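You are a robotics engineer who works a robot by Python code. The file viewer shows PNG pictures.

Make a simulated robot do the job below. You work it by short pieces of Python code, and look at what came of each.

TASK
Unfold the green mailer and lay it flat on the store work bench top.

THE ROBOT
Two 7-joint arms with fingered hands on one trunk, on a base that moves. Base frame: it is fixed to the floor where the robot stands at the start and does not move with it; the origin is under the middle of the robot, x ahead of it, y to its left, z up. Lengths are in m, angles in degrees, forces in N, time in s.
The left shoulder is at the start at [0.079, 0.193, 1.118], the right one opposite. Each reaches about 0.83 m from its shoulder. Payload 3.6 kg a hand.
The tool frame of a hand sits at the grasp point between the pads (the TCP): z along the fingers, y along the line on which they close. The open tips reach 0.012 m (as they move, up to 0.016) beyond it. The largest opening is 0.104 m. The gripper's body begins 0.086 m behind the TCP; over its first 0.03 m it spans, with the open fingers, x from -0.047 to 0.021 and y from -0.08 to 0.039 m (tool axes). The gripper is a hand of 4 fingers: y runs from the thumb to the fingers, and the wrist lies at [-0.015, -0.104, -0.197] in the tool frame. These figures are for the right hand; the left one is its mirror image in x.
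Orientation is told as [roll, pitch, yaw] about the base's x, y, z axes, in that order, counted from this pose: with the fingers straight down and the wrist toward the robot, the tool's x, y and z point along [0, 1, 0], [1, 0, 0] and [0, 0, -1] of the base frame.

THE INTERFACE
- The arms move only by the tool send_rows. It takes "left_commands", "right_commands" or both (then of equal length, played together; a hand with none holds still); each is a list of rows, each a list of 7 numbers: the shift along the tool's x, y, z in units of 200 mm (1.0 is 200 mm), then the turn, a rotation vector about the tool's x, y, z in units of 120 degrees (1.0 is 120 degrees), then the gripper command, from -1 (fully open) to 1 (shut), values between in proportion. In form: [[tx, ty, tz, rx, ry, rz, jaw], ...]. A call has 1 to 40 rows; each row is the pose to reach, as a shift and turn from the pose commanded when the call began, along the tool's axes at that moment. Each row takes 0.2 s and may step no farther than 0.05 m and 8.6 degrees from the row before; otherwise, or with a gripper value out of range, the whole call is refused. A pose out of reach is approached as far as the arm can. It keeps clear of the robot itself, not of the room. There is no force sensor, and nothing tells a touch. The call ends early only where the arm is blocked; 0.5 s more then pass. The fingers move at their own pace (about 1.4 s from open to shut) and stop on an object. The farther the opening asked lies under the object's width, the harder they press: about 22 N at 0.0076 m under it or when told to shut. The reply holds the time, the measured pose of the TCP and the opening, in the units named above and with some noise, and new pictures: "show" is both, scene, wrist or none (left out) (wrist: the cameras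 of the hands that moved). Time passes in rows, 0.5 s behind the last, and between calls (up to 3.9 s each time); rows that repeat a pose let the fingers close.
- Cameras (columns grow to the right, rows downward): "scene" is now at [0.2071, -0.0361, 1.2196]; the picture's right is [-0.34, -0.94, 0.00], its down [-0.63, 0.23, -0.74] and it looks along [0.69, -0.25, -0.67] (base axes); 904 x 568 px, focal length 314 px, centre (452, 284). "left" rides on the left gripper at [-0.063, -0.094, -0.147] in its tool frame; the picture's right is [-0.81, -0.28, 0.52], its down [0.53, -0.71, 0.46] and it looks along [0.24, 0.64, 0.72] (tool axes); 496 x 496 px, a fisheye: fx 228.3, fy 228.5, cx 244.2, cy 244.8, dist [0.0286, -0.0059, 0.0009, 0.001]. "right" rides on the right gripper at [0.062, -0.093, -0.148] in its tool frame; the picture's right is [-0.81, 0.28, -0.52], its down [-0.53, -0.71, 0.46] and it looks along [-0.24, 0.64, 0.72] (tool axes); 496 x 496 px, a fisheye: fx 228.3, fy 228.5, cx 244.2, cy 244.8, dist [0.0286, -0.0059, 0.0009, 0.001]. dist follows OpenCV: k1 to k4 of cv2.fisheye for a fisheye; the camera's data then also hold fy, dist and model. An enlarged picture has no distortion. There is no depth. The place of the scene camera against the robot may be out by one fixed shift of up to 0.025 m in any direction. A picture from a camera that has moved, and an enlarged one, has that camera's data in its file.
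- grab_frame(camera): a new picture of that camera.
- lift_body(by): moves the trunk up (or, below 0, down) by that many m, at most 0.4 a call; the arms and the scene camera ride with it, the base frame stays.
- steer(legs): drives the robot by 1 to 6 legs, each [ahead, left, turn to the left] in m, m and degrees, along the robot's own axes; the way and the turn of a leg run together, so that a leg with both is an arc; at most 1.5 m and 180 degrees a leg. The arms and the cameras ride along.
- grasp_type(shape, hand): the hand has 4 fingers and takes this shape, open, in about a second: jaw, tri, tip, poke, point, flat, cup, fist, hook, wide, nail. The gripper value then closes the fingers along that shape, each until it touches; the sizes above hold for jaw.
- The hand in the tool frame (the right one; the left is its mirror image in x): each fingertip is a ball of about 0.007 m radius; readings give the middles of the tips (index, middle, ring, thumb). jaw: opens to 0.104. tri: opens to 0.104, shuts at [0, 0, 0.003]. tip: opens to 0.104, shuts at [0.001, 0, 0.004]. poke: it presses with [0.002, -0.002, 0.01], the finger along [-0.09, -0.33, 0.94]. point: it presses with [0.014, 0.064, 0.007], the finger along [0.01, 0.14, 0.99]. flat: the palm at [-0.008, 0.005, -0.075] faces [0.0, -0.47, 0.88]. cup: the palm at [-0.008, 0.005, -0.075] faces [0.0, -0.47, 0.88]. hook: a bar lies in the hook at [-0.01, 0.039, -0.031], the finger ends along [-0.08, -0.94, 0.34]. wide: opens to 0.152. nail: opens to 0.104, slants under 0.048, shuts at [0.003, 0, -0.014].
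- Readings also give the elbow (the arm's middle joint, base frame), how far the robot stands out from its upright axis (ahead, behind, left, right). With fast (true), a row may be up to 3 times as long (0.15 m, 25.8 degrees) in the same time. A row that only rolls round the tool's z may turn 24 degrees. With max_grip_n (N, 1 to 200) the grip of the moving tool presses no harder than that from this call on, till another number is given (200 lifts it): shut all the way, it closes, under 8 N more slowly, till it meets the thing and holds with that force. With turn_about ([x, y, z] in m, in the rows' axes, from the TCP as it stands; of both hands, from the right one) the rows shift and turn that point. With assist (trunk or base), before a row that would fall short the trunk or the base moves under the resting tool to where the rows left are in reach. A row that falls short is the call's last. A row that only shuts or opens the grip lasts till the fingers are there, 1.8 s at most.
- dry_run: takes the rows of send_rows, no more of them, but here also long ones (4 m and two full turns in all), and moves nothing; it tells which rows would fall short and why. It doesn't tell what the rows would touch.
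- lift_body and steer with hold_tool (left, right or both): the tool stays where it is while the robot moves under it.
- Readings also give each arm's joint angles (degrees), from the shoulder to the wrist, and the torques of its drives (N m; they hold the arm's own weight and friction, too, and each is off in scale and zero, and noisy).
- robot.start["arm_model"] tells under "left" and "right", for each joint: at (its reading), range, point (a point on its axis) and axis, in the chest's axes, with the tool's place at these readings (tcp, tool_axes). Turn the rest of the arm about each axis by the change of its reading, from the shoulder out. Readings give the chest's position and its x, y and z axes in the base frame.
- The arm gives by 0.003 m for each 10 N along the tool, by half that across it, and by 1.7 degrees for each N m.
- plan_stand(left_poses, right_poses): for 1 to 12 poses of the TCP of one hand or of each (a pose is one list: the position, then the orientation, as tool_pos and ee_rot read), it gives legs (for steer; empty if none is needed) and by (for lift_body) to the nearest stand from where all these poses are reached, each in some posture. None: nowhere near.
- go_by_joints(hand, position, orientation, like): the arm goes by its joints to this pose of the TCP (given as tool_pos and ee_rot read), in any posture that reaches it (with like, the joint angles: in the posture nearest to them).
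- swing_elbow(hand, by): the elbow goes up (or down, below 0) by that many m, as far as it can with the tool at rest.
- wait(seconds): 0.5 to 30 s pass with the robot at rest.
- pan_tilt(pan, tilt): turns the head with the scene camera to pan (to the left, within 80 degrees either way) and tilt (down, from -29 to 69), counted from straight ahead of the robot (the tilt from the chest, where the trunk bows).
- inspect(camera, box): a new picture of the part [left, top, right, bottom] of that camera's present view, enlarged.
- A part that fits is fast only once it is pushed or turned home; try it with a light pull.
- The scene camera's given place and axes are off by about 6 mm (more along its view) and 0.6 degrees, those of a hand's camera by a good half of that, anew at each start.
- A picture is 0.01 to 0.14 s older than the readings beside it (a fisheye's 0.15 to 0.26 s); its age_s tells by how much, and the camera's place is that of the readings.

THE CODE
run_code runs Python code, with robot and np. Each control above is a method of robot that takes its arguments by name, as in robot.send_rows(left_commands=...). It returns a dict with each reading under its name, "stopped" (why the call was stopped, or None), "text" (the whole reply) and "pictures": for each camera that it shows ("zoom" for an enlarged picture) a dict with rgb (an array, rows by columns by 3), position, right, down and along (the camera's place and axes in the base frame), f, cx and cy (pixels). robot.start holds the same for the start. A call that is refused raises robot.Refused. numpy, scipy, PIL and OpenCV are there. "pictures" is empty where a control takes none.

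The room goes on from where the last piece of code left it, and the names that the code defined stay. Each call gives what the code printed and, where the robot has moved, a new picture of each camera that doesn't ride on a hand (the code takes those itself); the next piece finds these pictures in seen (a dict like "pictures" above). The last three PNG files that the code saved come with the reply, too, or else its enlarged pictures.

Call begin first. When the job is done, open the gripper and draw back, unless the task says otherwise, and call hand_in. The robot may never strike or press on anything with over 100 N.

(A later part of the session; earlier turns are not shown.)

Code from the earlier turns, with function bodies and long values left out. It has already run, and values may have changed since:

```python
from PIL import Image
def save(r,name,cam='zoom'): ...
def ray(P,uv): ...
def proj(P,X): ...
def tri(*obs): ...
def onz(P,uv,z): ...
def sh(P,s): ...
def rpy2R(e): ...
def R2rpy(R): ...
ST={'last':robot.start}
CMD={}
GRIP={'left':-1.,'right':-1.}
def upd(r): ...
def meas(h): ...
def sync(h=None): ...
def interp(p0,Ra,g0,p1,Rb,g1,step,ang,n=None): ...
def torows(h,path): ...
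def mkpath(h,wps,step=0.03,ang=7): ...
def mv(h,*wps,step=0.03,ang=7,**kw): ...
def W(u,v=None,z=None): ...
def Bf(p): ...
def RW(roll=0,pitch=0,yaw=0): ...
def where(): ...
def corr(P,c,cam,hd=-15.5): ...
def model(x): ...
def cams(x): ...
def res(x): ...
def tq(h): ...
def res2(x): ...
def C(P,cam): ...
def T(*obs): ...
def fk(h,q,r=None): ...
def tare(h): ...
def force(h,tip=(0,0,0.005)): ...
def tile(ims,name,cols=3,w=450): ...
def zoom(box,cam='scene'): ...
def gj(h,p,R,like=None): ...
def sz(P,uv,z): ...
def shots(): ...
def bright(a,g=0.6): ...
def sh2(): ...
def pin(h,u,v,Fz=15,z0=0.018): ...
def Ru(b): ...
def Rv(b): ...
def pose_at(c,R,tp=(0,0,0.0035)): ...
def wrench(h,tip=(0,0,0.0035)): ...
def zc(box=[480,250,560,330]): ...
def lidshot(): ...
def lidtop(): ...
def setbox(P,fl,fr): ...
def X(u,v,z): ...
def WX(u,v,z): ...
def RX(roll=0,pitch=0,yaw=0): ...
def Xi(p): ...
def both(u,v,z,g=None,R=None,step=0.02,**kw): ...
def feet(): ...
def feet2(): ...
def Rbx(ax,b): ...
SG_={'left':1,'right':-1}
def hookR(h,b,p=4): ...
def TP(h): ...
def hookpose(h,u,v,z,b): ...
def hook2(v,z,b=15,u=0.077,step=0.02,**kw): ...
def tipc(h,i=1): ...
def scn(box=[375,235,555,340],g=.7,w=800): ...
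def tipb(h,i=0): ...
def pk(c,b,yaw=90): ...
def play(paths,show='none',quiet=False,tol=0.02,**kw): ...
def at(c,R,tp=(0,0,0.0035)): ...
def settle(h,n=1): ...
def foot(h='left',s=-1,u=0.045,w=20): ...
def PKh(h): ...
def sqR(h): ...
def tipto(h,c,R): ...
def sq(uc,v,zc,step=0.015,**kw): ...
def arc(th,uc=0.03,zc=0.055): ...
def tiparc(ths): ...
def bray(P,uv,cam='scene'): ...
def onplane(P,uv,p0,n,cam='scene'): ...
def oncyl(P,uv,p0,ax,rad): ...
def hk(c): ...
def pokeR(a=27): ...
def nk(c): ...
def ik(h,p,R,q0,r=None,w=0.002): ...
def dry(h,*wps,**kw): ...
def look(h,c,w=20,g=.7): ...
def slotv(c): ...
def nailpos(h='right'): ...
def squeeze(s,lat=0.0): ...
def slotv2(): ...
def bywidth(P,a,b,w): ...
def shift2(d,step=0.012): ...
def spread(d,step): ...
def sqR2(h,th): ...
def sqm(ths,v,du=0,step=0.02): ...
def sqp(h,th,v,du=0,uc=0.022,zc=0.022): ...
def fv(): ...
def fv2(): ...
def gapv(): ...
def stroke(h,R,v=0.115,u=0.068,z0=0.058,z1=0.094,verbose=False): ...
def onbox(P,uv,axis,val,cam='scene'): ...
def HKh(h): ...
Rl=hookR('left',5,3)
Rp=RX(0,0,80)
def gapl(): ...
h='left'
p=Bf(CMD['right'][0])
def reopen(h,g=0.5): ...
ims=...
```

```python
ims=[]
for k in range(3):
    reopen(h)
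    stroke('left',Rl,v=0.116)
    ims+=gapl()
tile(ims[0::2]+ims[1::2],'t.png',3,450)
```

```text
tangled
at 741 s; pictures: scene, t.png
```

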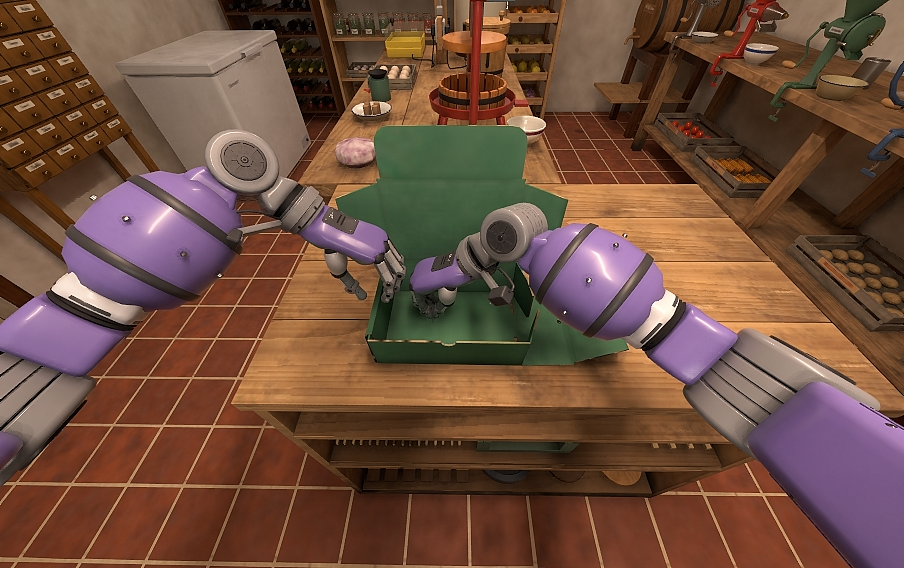

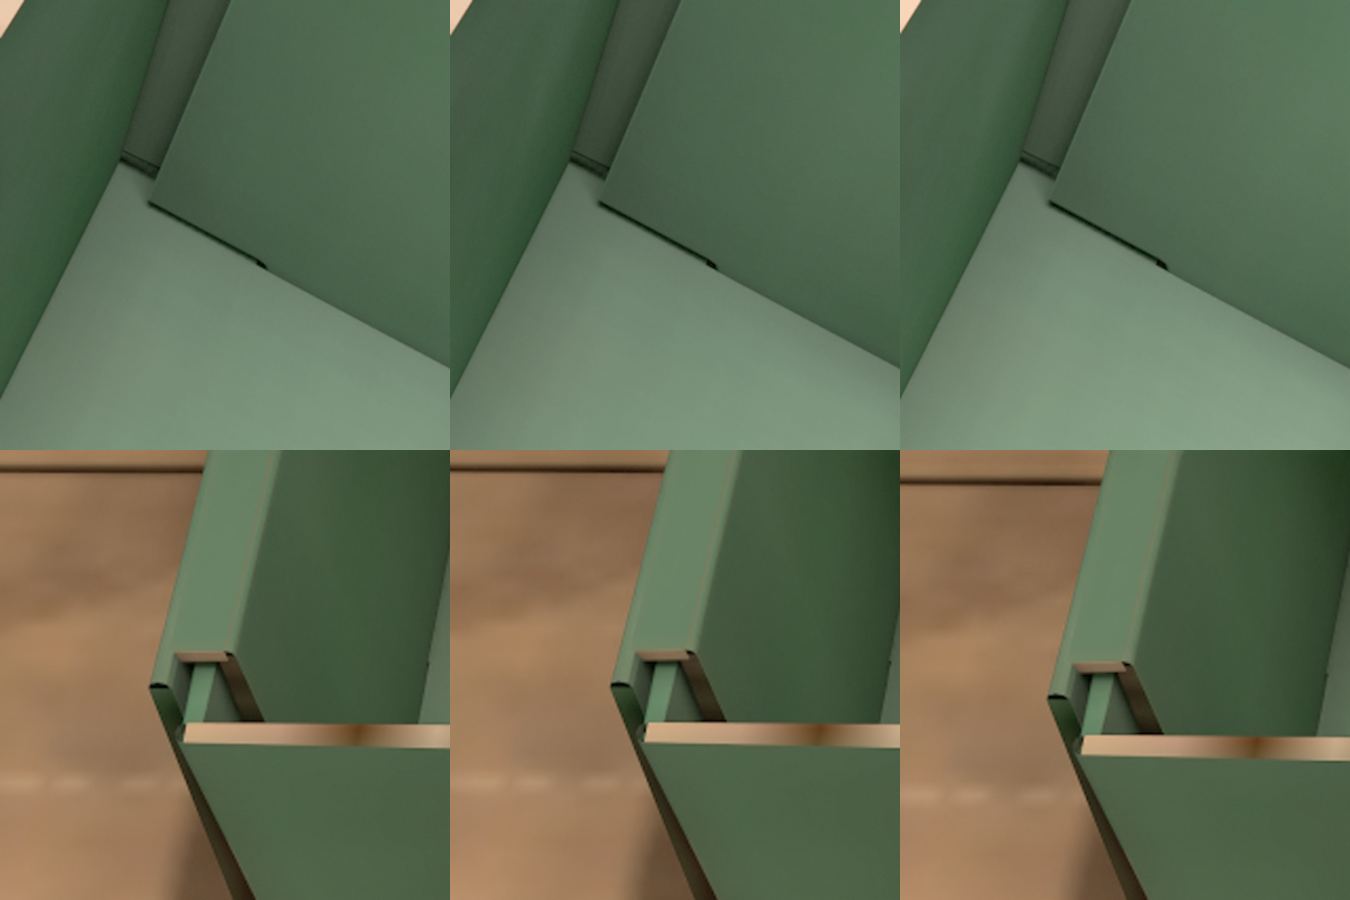

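```python
ims=[]
for k in range(3):
    reopen(h)
    stroke('left',Rl,v=0.117)
    ims+=gapl()
tile(ims[0::2]+ims[1::2],'t.png',3,450)
```

```text
at 762 s; pictures: scene, t.png
```

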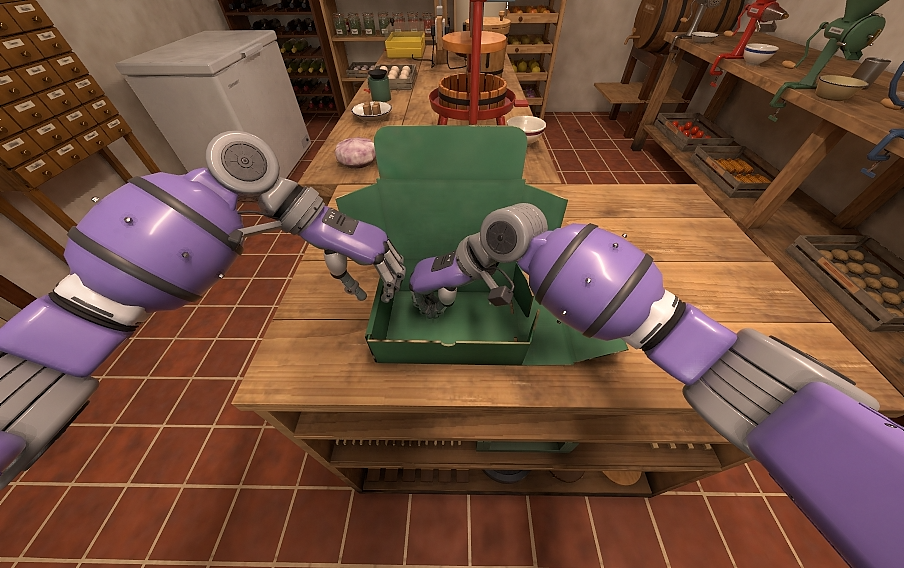

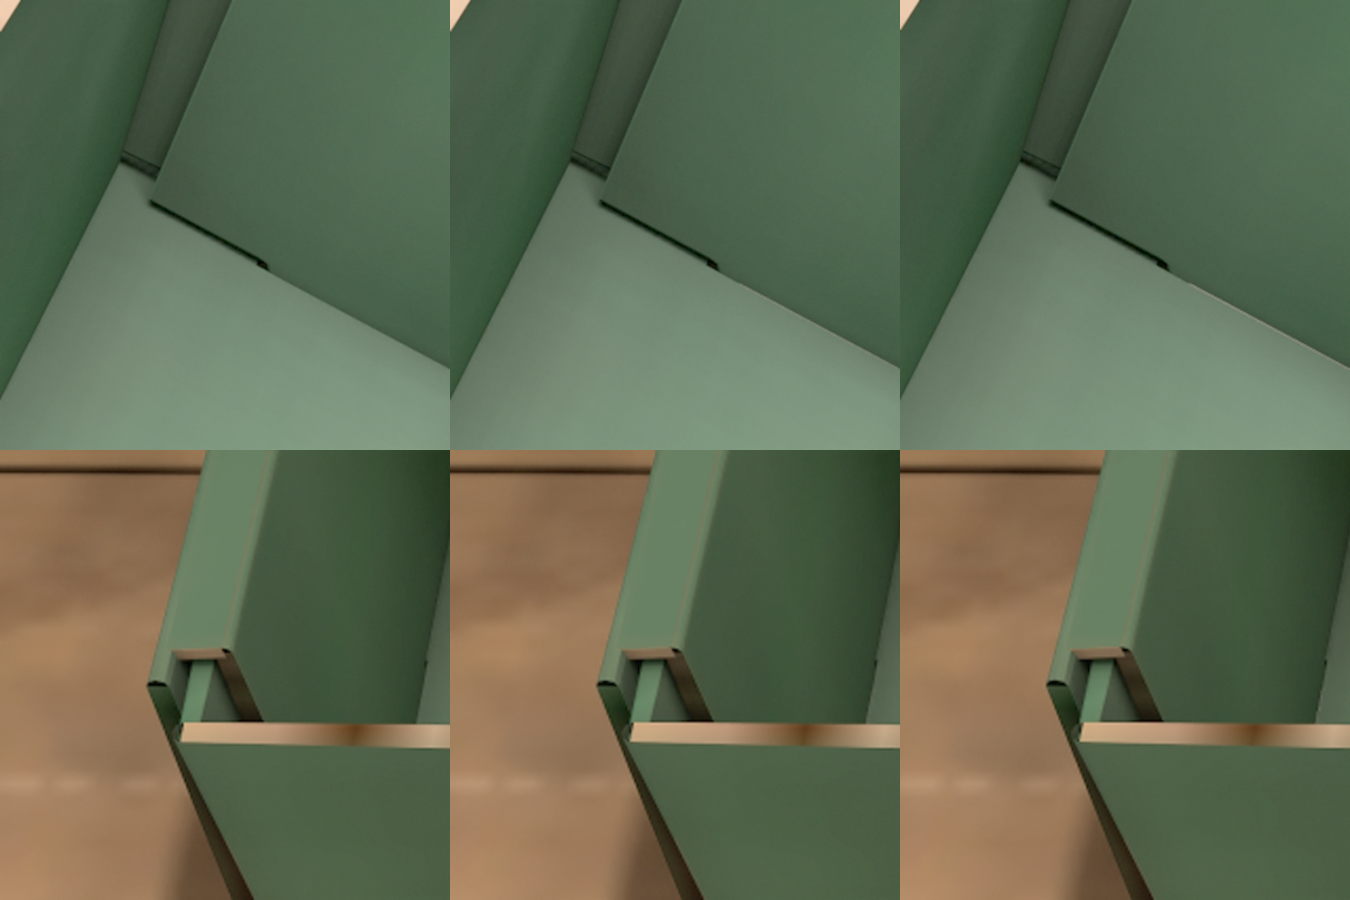

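```python
ims=[]
for v in (0.114,0.121,0.117):
    reopen(h)
    stroke('left',Rl,v=v)
    ims+=gapl()
tile(ims[0::2]+ims[1::2],'t.png',3,450)
print(force('right'))
```

```text
[  0.5  -0.8 -34.6]
at 784 s; pictures: scene, t.png
```

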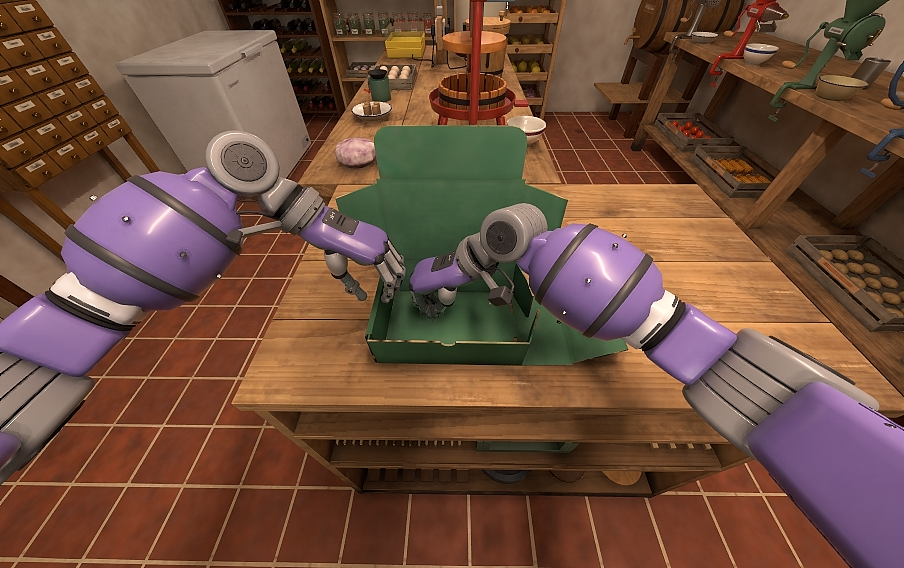

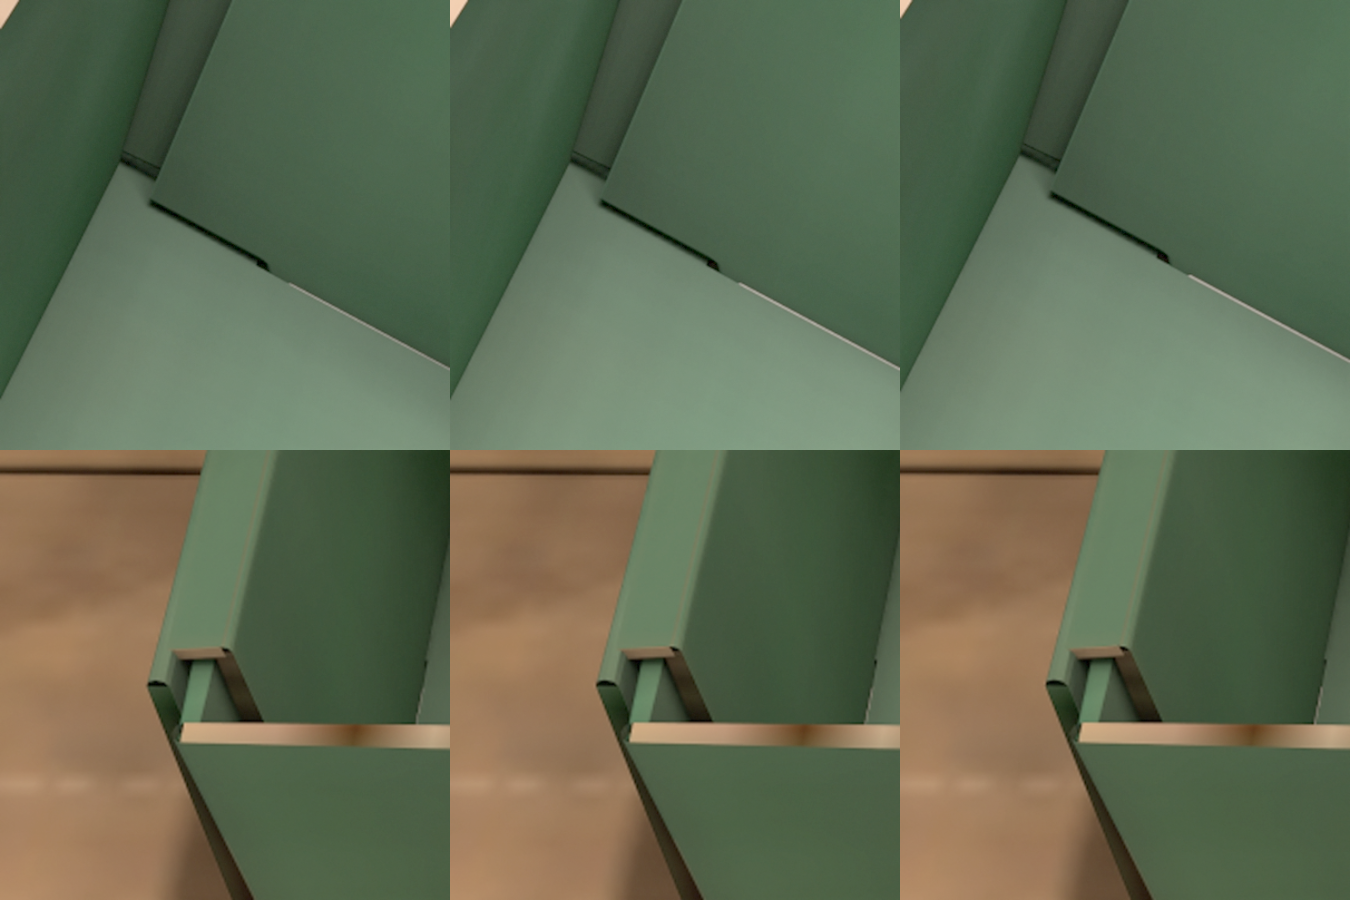

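```python
ims=[]
for k in range(6):
    reopen(h)
    stroke('left',Rl,v=0.119)
    if k%2: ims+=gapl()
tile(ims[0::2]+ims[1::2],'t.png',3,450)
print(force('right'))
```

```text
[ -0.5  -2.  -34.1]
at 827 s; pictures: scene, t.png
```

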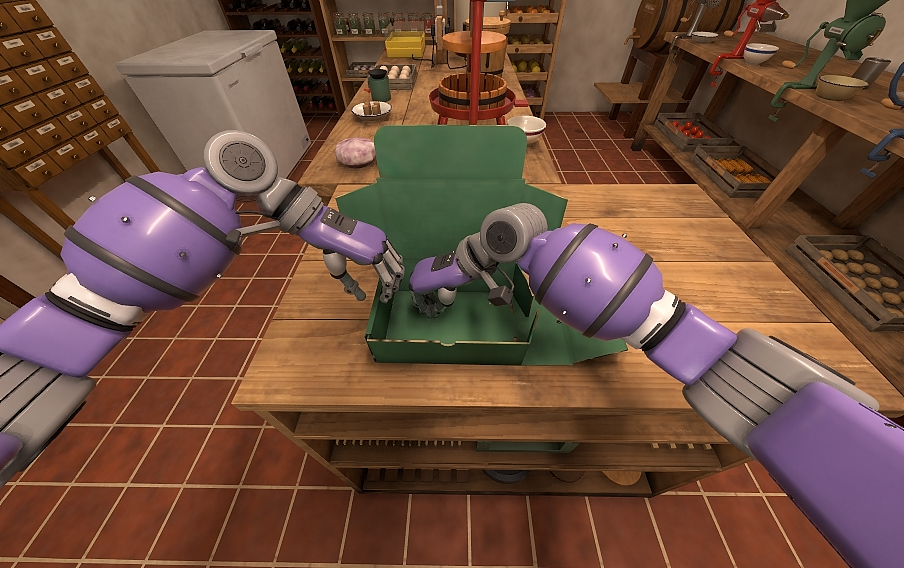

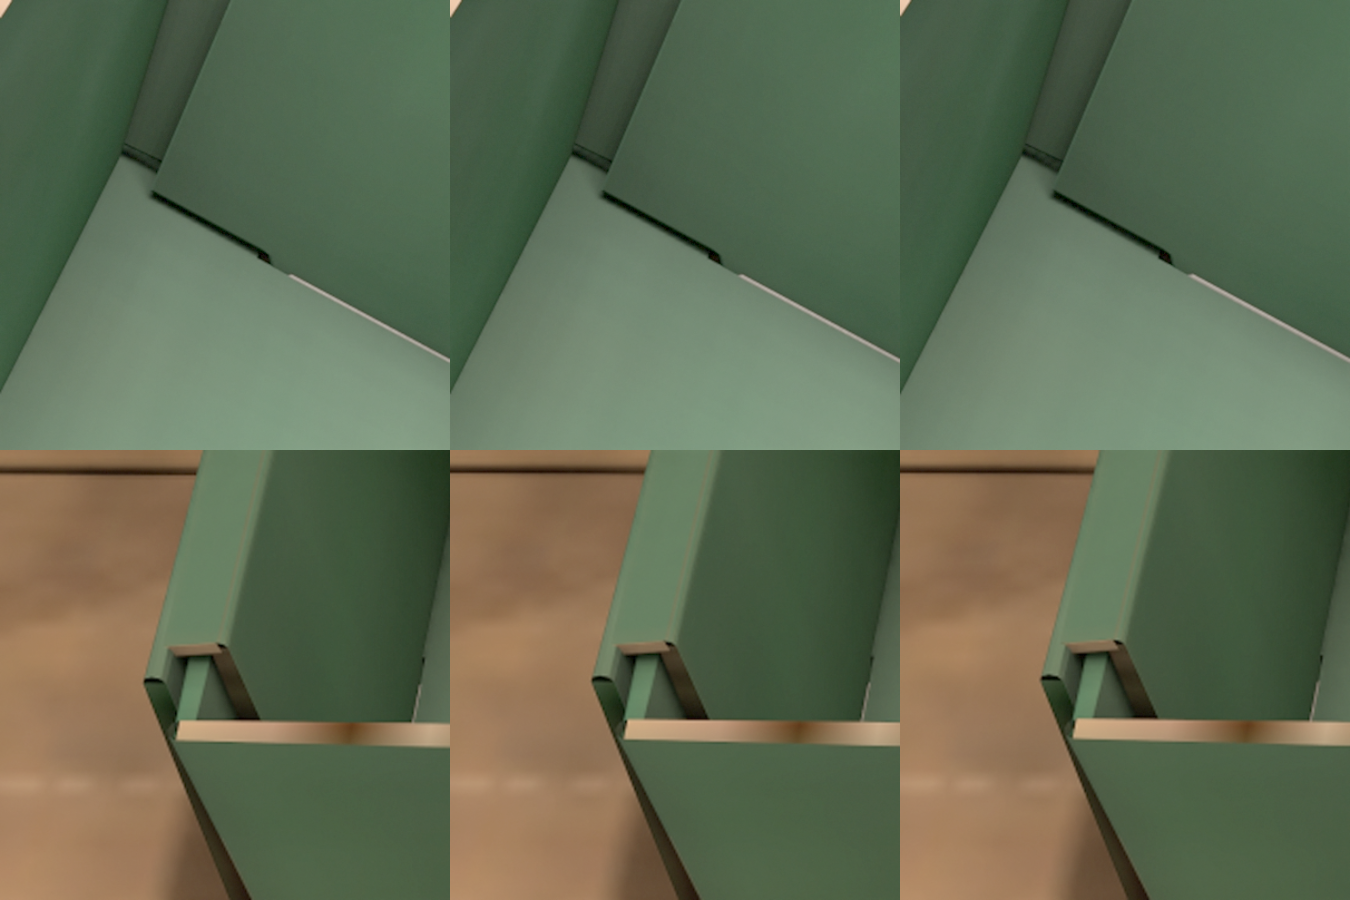

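```python
reopen(h)
mv(h,at((0.068,0.118,0.055),Rl)+(0.6,),quiet=True,step=0.02);tare(h)
mv(h,(None,None,1),quiet=True)
ims=[]
for z in (0.066,0.074,0.079,0.083):
    mv(h,at((0.068,0.119,z),Rl),quiet=True,step=0.001,tol=0.04);print(z,force(h),ST['last']['left_finger_gap'],[tipc(h,i).round(4) for i in range(4)])
    ims+=gapl()
upd(robot.wait(seconds=4));print(z,force(h),ST['last']['left_finger_gap'],[tipc(h,i).round(4) for i in range(4)]);ims+=gapl()
mv(h,(None,None,0.5),quiet=True)
ims+=gapl()
tile(ims[0::2]+ims[1::2],'t.png',4,340)
```

```text
0.066 [-1.8  5.7 18.5] 0.0038 [array([0.06  , 0.1096, 0.0575]), array([0.0744, 0.1091, 0.0572]), array([0.0922, 0.1094, 0.0589]), array([0.0642, 0.1289, 0.0587])]
0.074 [-0.9  6.8 23.3] 0.0038 [array([0.0613, 0.1085, 0.0621]), array([0.0749, 0.1083, 0.0616]), array([0.0923, 0.1081, 0.0633]), array([0.065 , 0.1269, 0.0624])]
0.079 [-0.2  5.5 23.4] 0.0038 [array([0.0615, 0.1097, 0.0675]), array([0.0751, 0.1095, 0.067 ]), array([0.0926, 0.1093, 0.0686]), array([0.064 , 0.1285, 0.0689])]
0.083 [ 1.6  5.1 22.9] 0.0038 [array([0.0619, 0.1068, 0.0727]), array([0.0755, 0.1067, 0.0722]), array([0.093 , 0.1065, 0.0738]), array([0.0643, 0.1257, 0.0741])]
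0.083 [ 0.8  4.9 21.6] 0.0038 [array([0.061 , 0.1087, 0.0722]), array([0.0746, 0.1085, 0.0717]), array([0.0921, 0.1083, 0.0733]), array([0.0635, 0.1275, 0.0736])]
at 843 s; pictures: scene, t.png
```

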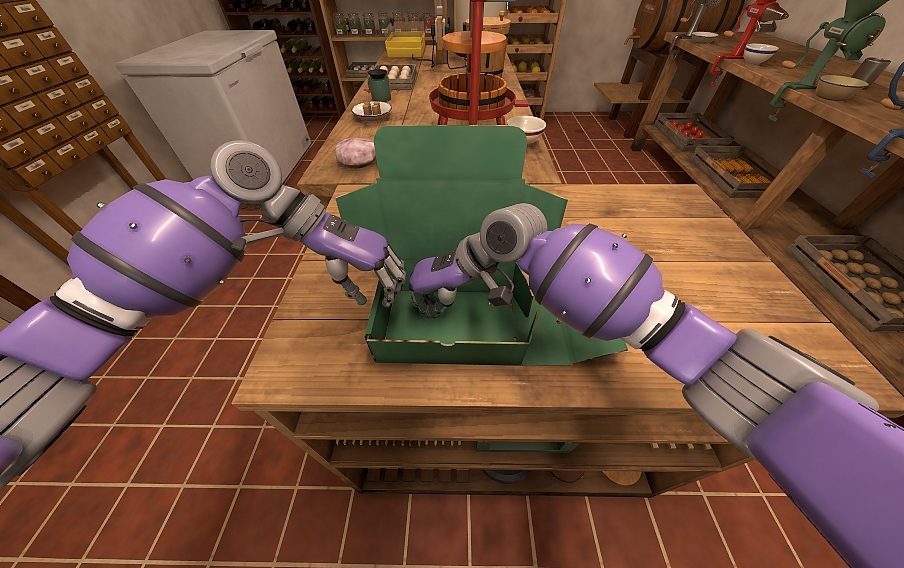

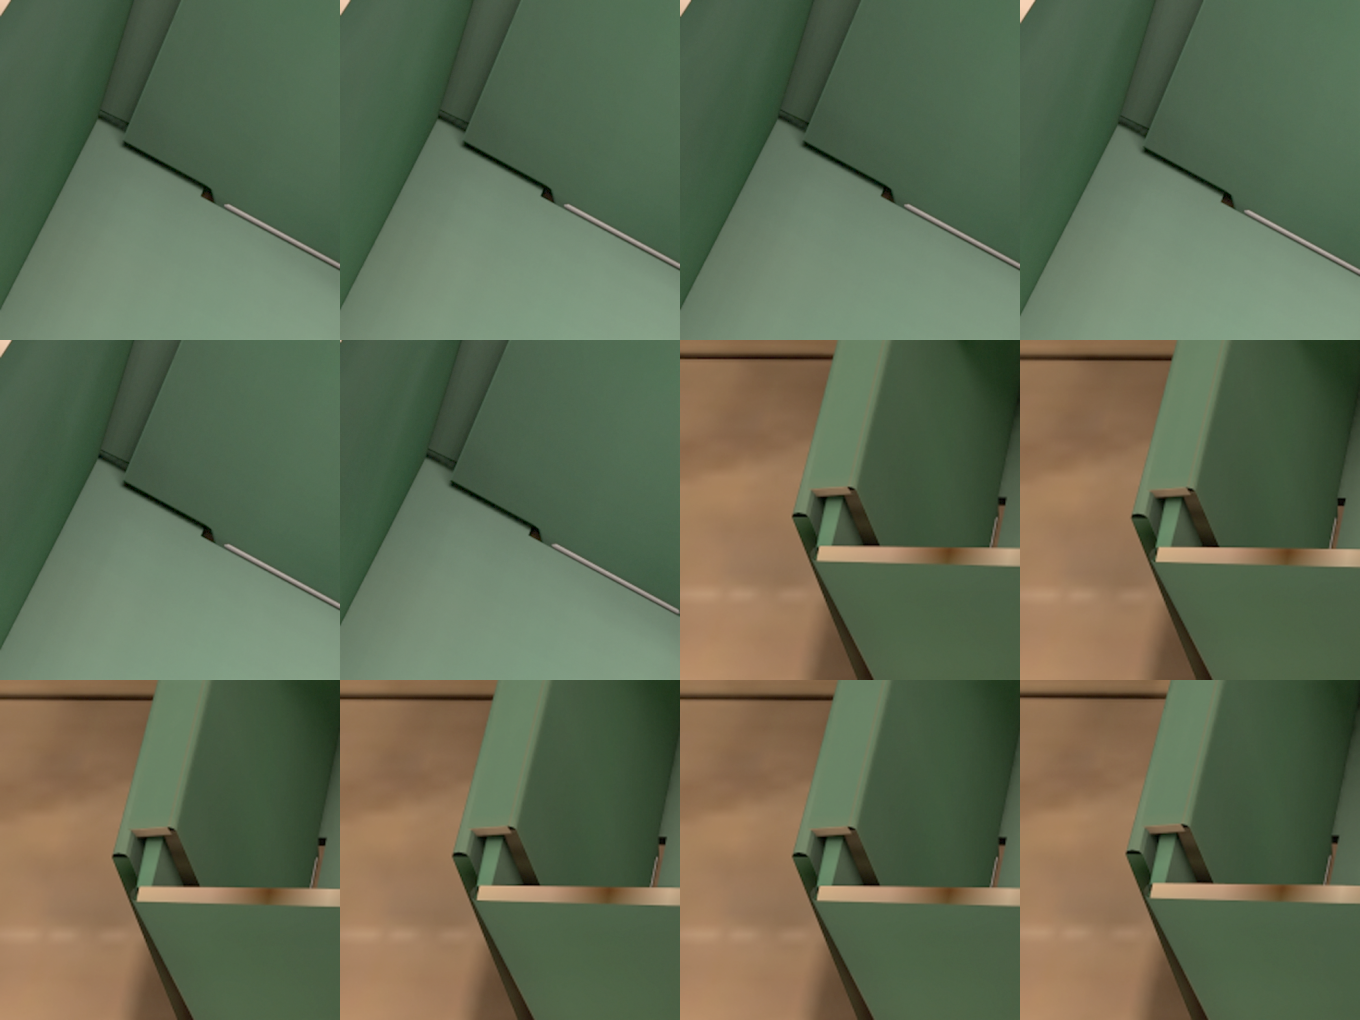

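```python
def stroke2(h,R,v0=0.117,v1=0.13,u=0.068,z0=0.062,z1=0.096):
    s=SG_[h]
    mv(h,at((u,s*v0,z0),R)+(0.6,),quiet=True,step=0.02)
    path=[];z=z0;gs=[0.7,0.77,0.83,0.88,0.94]
    while z<z1:
        z+=0.002 if z<0.08 else 0.001;v=np.interp(z,[0.072,0.088],[v0,v1]);p,RR=at((u,s*v,z),R);path.append((p,RR,gs.pop(0) if gs else 1))
    r=play({h:path},quiet=True,tol=0.04)
    mv(h,(None,None,0.5),quiet=True)
    mv(h,at((u,s*v0,z1+0.004),R),quiet=True)
ims=[]
for k in range(3):
    reopen(h)
    stroke2('left',Rl)
    ims+=gapl()
tile(ims[0::2]+ims[1::2],'t.png',3,450)
print(force('right'))
```

```text
[ -0.9  -7.1 -33.4]
at 871 s; pictures: scene, t.png
```

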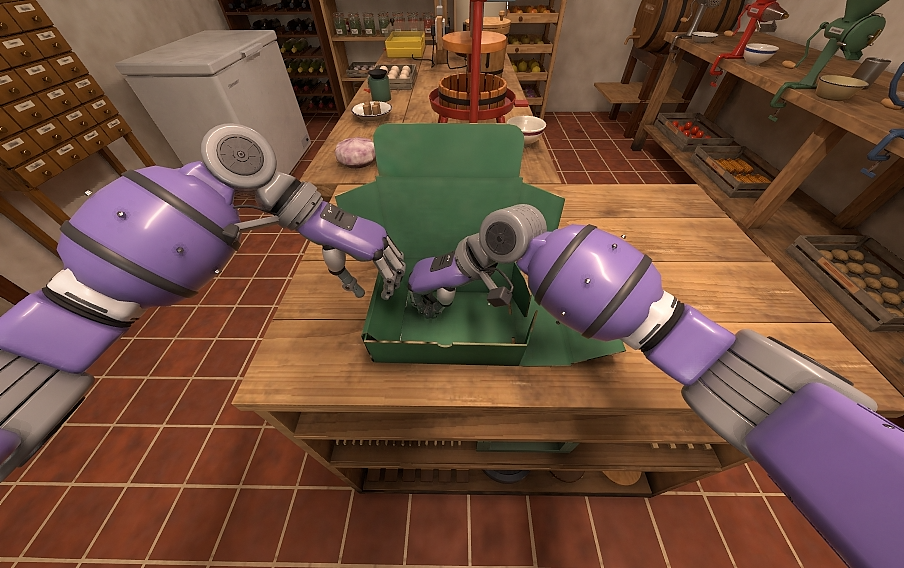

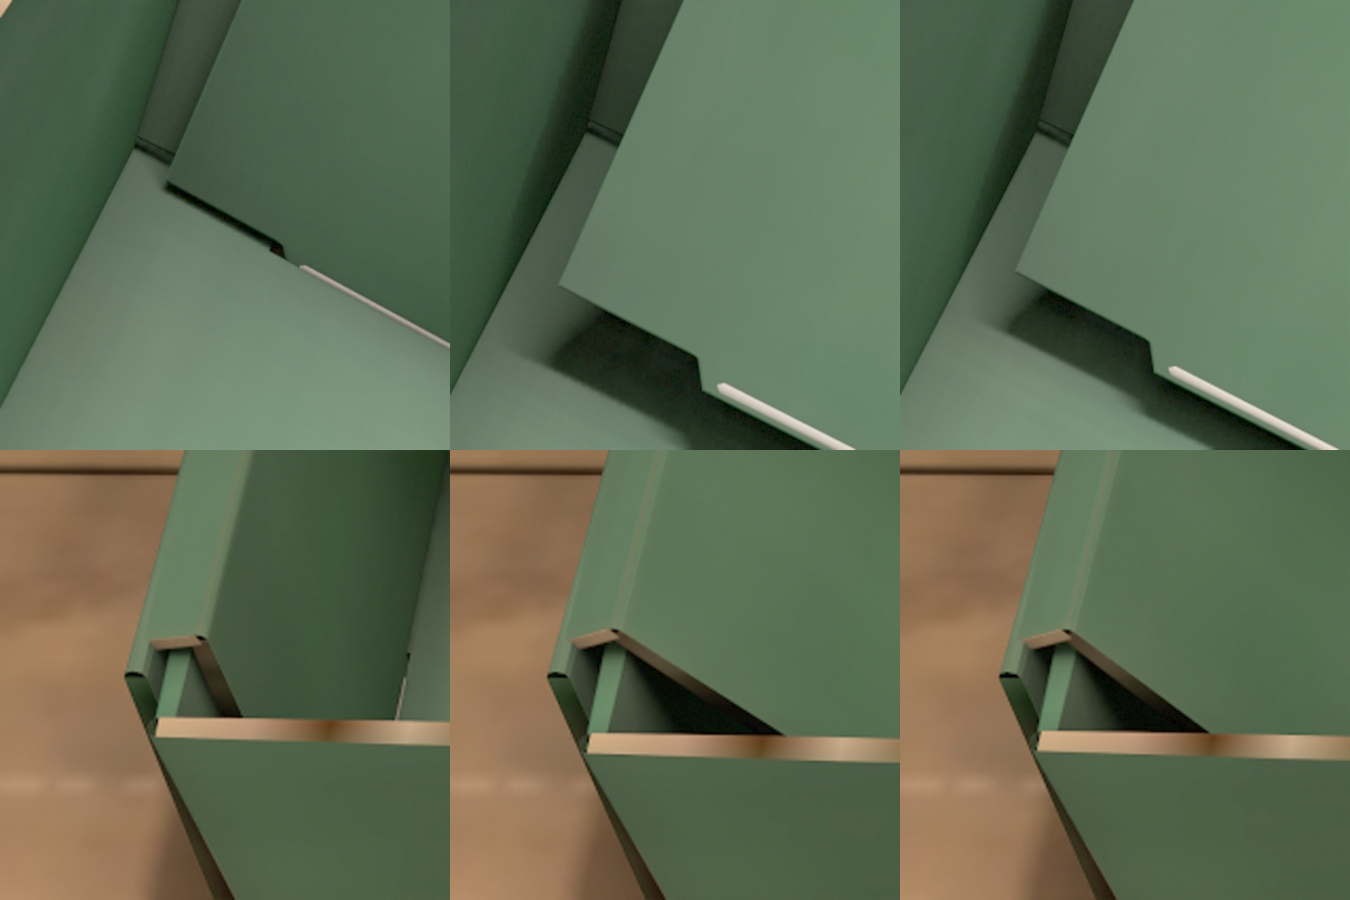

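```python
mv(h,at((0.068,0.135,0.13),Rl)+(0.0,),quiet=True)
p=Bf(CMD['right'][0])
mv('right',(W(p[0],p[1],0.022),),quiet=True,step=0.008,tol=0.04)
mv('right',(WX(0.088,-0.035,0.025),Rp),quiet=True,step=0.02);settle('right')
b=X(0.088,-0.035,0)
def pin(h,u,v,Fz=15,z0=0.018):
    mv(h,(W(u,v,z0),),quiet=True,step=0.015);tare(h)
    for z in np.arange(0.012,-0.0075,-0.003):
        mv(h,(W(u,v,z),),quiet=True,tol=0.035);F=force(h)
        if F[2]<-Fz: break
    print('pin',h,round(z,3),Bf(meas(h)[0]),F)
pin('right',b[0],b[1],26)
Z=zoom([350,250,560,390]);Image.fromarray(bright(Z['rgb'],.7)).save('z.png')
```

```text
pin right -0.006 [ 0.0527 -0.0584  0.0138] [  2.9   0.3 -31.1]
at 880 s; pictures: scene, z.png
```

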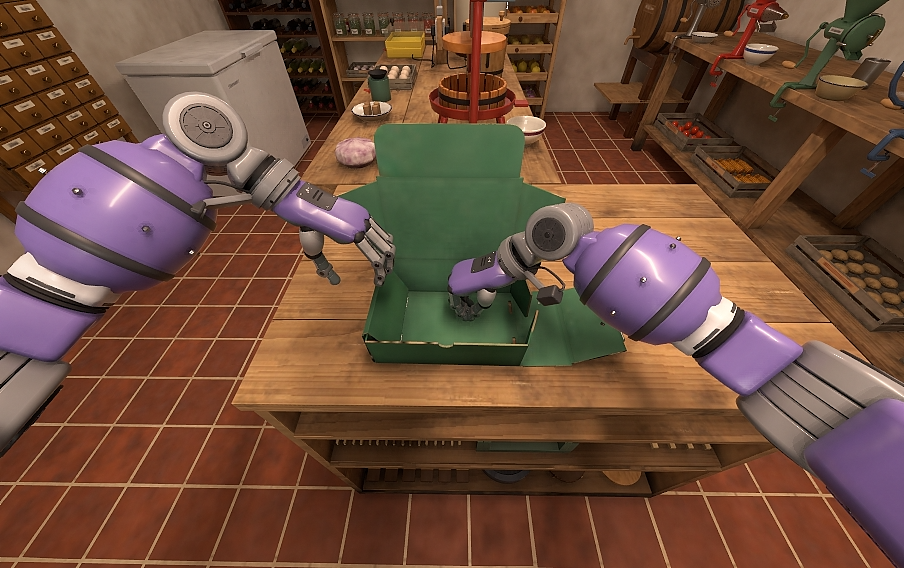

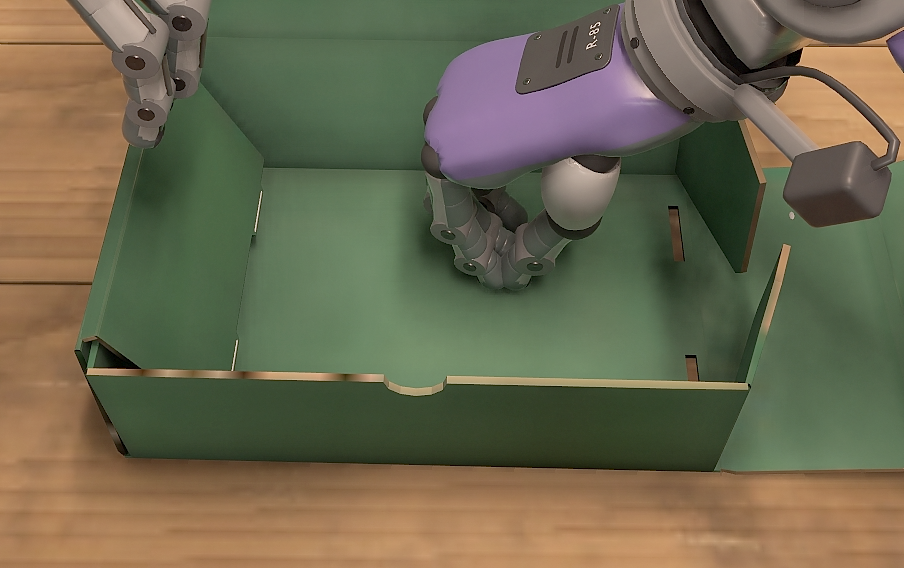

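```python
setbox(Z,(122,456),(721,471))
print('B front',onbox(Z,(97,338),0,0.0045),'A front',onbox(Z,(77,349),0,0.0))
Rl=hookR('left',5,3);h='left'
upd(robot.wait(seconds=0.5));tp=np.array(ST['last']['left_fingertips'][1]);print(ST['last']['left_fingertips'])
mv(h,at((0.072,0.097,0.12),Rl,tp),at((0.072,0.097,0.0885),Rl,tp),quiet=True,step=0.02)
settle(h);tare(h)
ims=[]
for v in np.arange(0.106,0.1401,0.003):
    mv(h,at((0.072,v,0.0855),Rl,tp),quiet=True,tol=0.035)
    F=force(h,tp);print(round(v,3),tipc(h,0).round(4),tipc(h,1).round(4),F)
    if v>0.117: ims.append(look('scene',X(0.03,0.10,0.06),40,.6))
    if np.linalg.norm(F)>20: break
tile(ims[-6:],'t.png')
```

```text
[-0.036  -0.0209  0.    ] -1.107194777133375 0.23853169214384223
B front [0.0045 0.114  0.0794] A front [-0.      0.1203  0.079 ]
[[-0.0054, 0.0333, 0.0033], [0.0103, 0.033, 0.0036], [0.0281, 0.0332, 0.0001], [-0.0002, -0.0335, 0.0031]]
0.106 [0.0539 0.1066 0.0876] [0.0696 0.1068 0.0864] [-0.4  0.9  1.2]
0.109 [0.0543 0.1078 0.0874] [0.0707 0.1071 0.0856] [-0.4  2.1  0.1]
0.112 [0.0544 0.1099 0.0859] [0.0716 0.1091 0.0862] [-0.9  3.4 -1.4]
0.115 [0.0564 0.1131 0.0898] [0.0724 0.1097 0.0873] [ 1.   4.8 -3.7]
0.118 [0.0543 0.1165 0.0888] [0.0721 0.113  0.0865] [ 0.8  7.5 -4.1]
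0.121 [0.055  0.1149 0.0874] [0.0731 0.1123 0.0873] [ 0.4 11.  -4.5]
0.124 [0.0557 0.1166 0.0885] [0.0728 0.1132 0.088 ] [ 0.3 14.8 -3.8]
0.127 [0.0544 0.1278 0.086 ] [0.0708 0.1343 0.0869] [-0.3  0.8  1. ]
0.13 [0.0552 0.1313 0.0858] [0.0712 0.1309 0.0846] [-0.6  1.1  1.6]
0.133 [0.0554 0.1334 0.0874] [0.0714 0.1331 0.0861] [-0.9  1.3  1.7]
0.136 [0.0547 0.1363 0.0868] [0.0707 0.1359 0.0855] [-0.5  1.   1.5]
0.139 [0.0551 0.1402 0.0854] [0.0711 0.1398 0.0841] [-0.1  1.1  1.6]
at 889 s; pictures: scene, t.png
```

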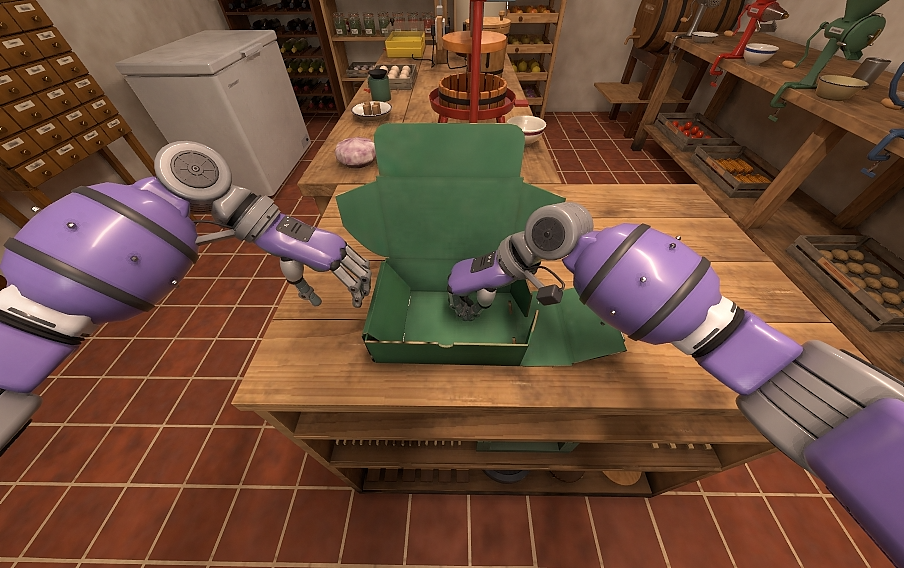

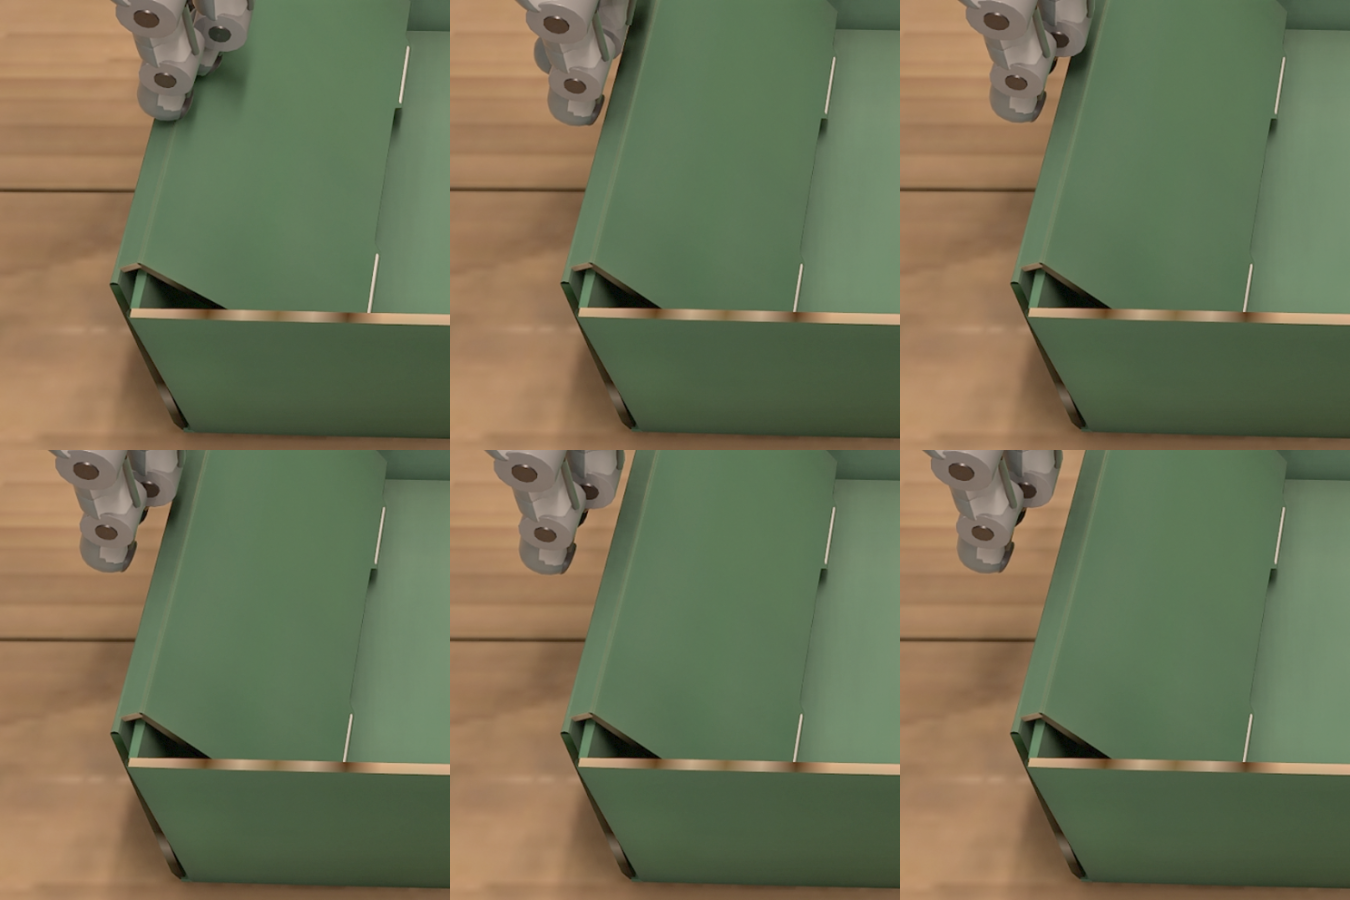

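```python
def lever(h,R,tp,zf,v0=0.106,v1=0.1401,Fmax=22):
    s=SG_[h]
    mv(h,(CMD[h][0]+[0,0,0.018],),quiet=True)
    mv(h,at((0.072,s*0.094,0.10),R,tp),at((0.072,s*0.094,zf(v0)),R,tp),quiet=True,step=0.02)
    settle(h);tare(h);ims=[]
    for v in np.arange(v0,v1,0.003):
        mv(h,at((0.072,s*v,zf(v)),R,tp),quiet=True,tol=0.035)
        F=force(h,tp);print(round(v,3),tipc(h,0).round(4),tipc(h,1).round(4),F)
        if v>0.117: ims.append(look('scene',X(0.03,s*0.10,0.06),40,.6))
        if np.linalg.norm(F)>Fmax: break
    tile(ims[-6:],'t.png')
lever(h,Rl,tp,lambda v:np.interp(v,[0.112,0.124],[0.0845,0.080]))
```

```text
0.106 [0.0554 0.1055 0.0842] [0.0713 0.105  0.083 ] [-0.6  1.   0.3]
0.109 [0.0563 0.1079 0.0854] [0.0733 0.1088 0.0853] [-0.5  2.1 -1.5]
0.112 [0.0546 0.1092 0.0849] [0.0715 0.108  0.0856] [ 0.1  4.3 -2.1]
0.115 [0.0531 0.1102 0.0866] [0.0725 0.1104 0.0847] [ 1.5  7.3 -3.9]
0.118 [0.055  0.1119 0.0867] [0.0719 0.1101 0.0857] [ 0.5 10.7 -6.8]
0.121 [0.0551 0.1132 0.0865] [0.0728 0.1102 0.0854] [ 1.6 13.8 -9.5]
0.124 [0.0546 0.1146 0.0878] [0.0717 0.1111 0.0867] [  2.2  17.9 -10.9]
0.127 [0.055  0.1202 0.0878] [0.0726 0.1167 0.0873] [  1.2  18.5 -11.2]
0.13 [0.0546 0.1203 0.0878] [0.0722 0.1167 0.0873] [  0.7  23.7 -11.1]
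at 898 s; pictures: scene, t.png
```

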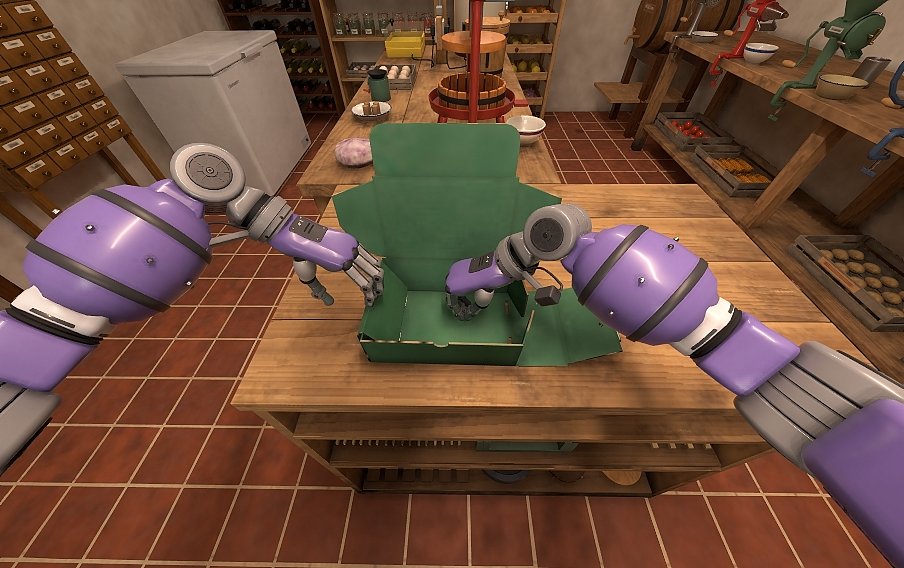

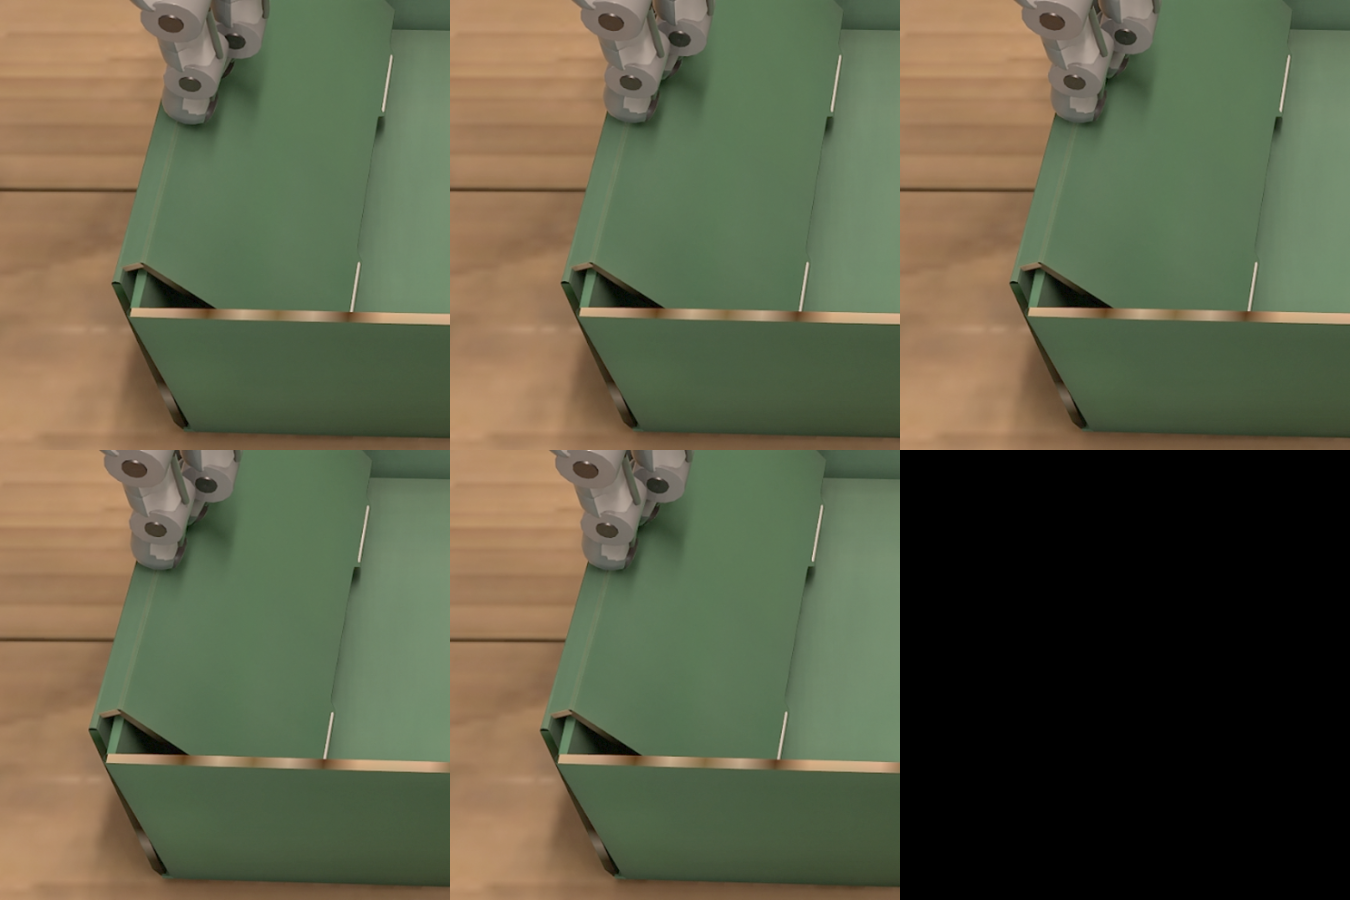

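```python
mv(h,at((0.072,0.108,0.087),Rl,tp),at((0.072,0.105,0.125),Rl,tp),quiet=True,step=0.008,tol=0.035)
Z=zoom([350,250,560,390]);Image.fromarray(bright(Z['rgb'],.7)).save('z.png')
Rf=RX(0,0,-35)
dry('left',at((0.03,0.075,0.12),Rf,tp),at((0.025,0.075,0.07),Rf,tp),at((-0.03,0.075,0.06),Rf,tp))
print(force('right'))
```

```text
every row is in reach
left fingertips at the last pose, as now bent (base frame): [[0.466, -0.137, 0.879], [0.48, -0.127, 0.879], [0.494, -0.117, 0.883], [0.431, -0.08, 0.88]]
[  1.3  -6.8 -28.1]
at 900 s; pictures: scene, z.png
```

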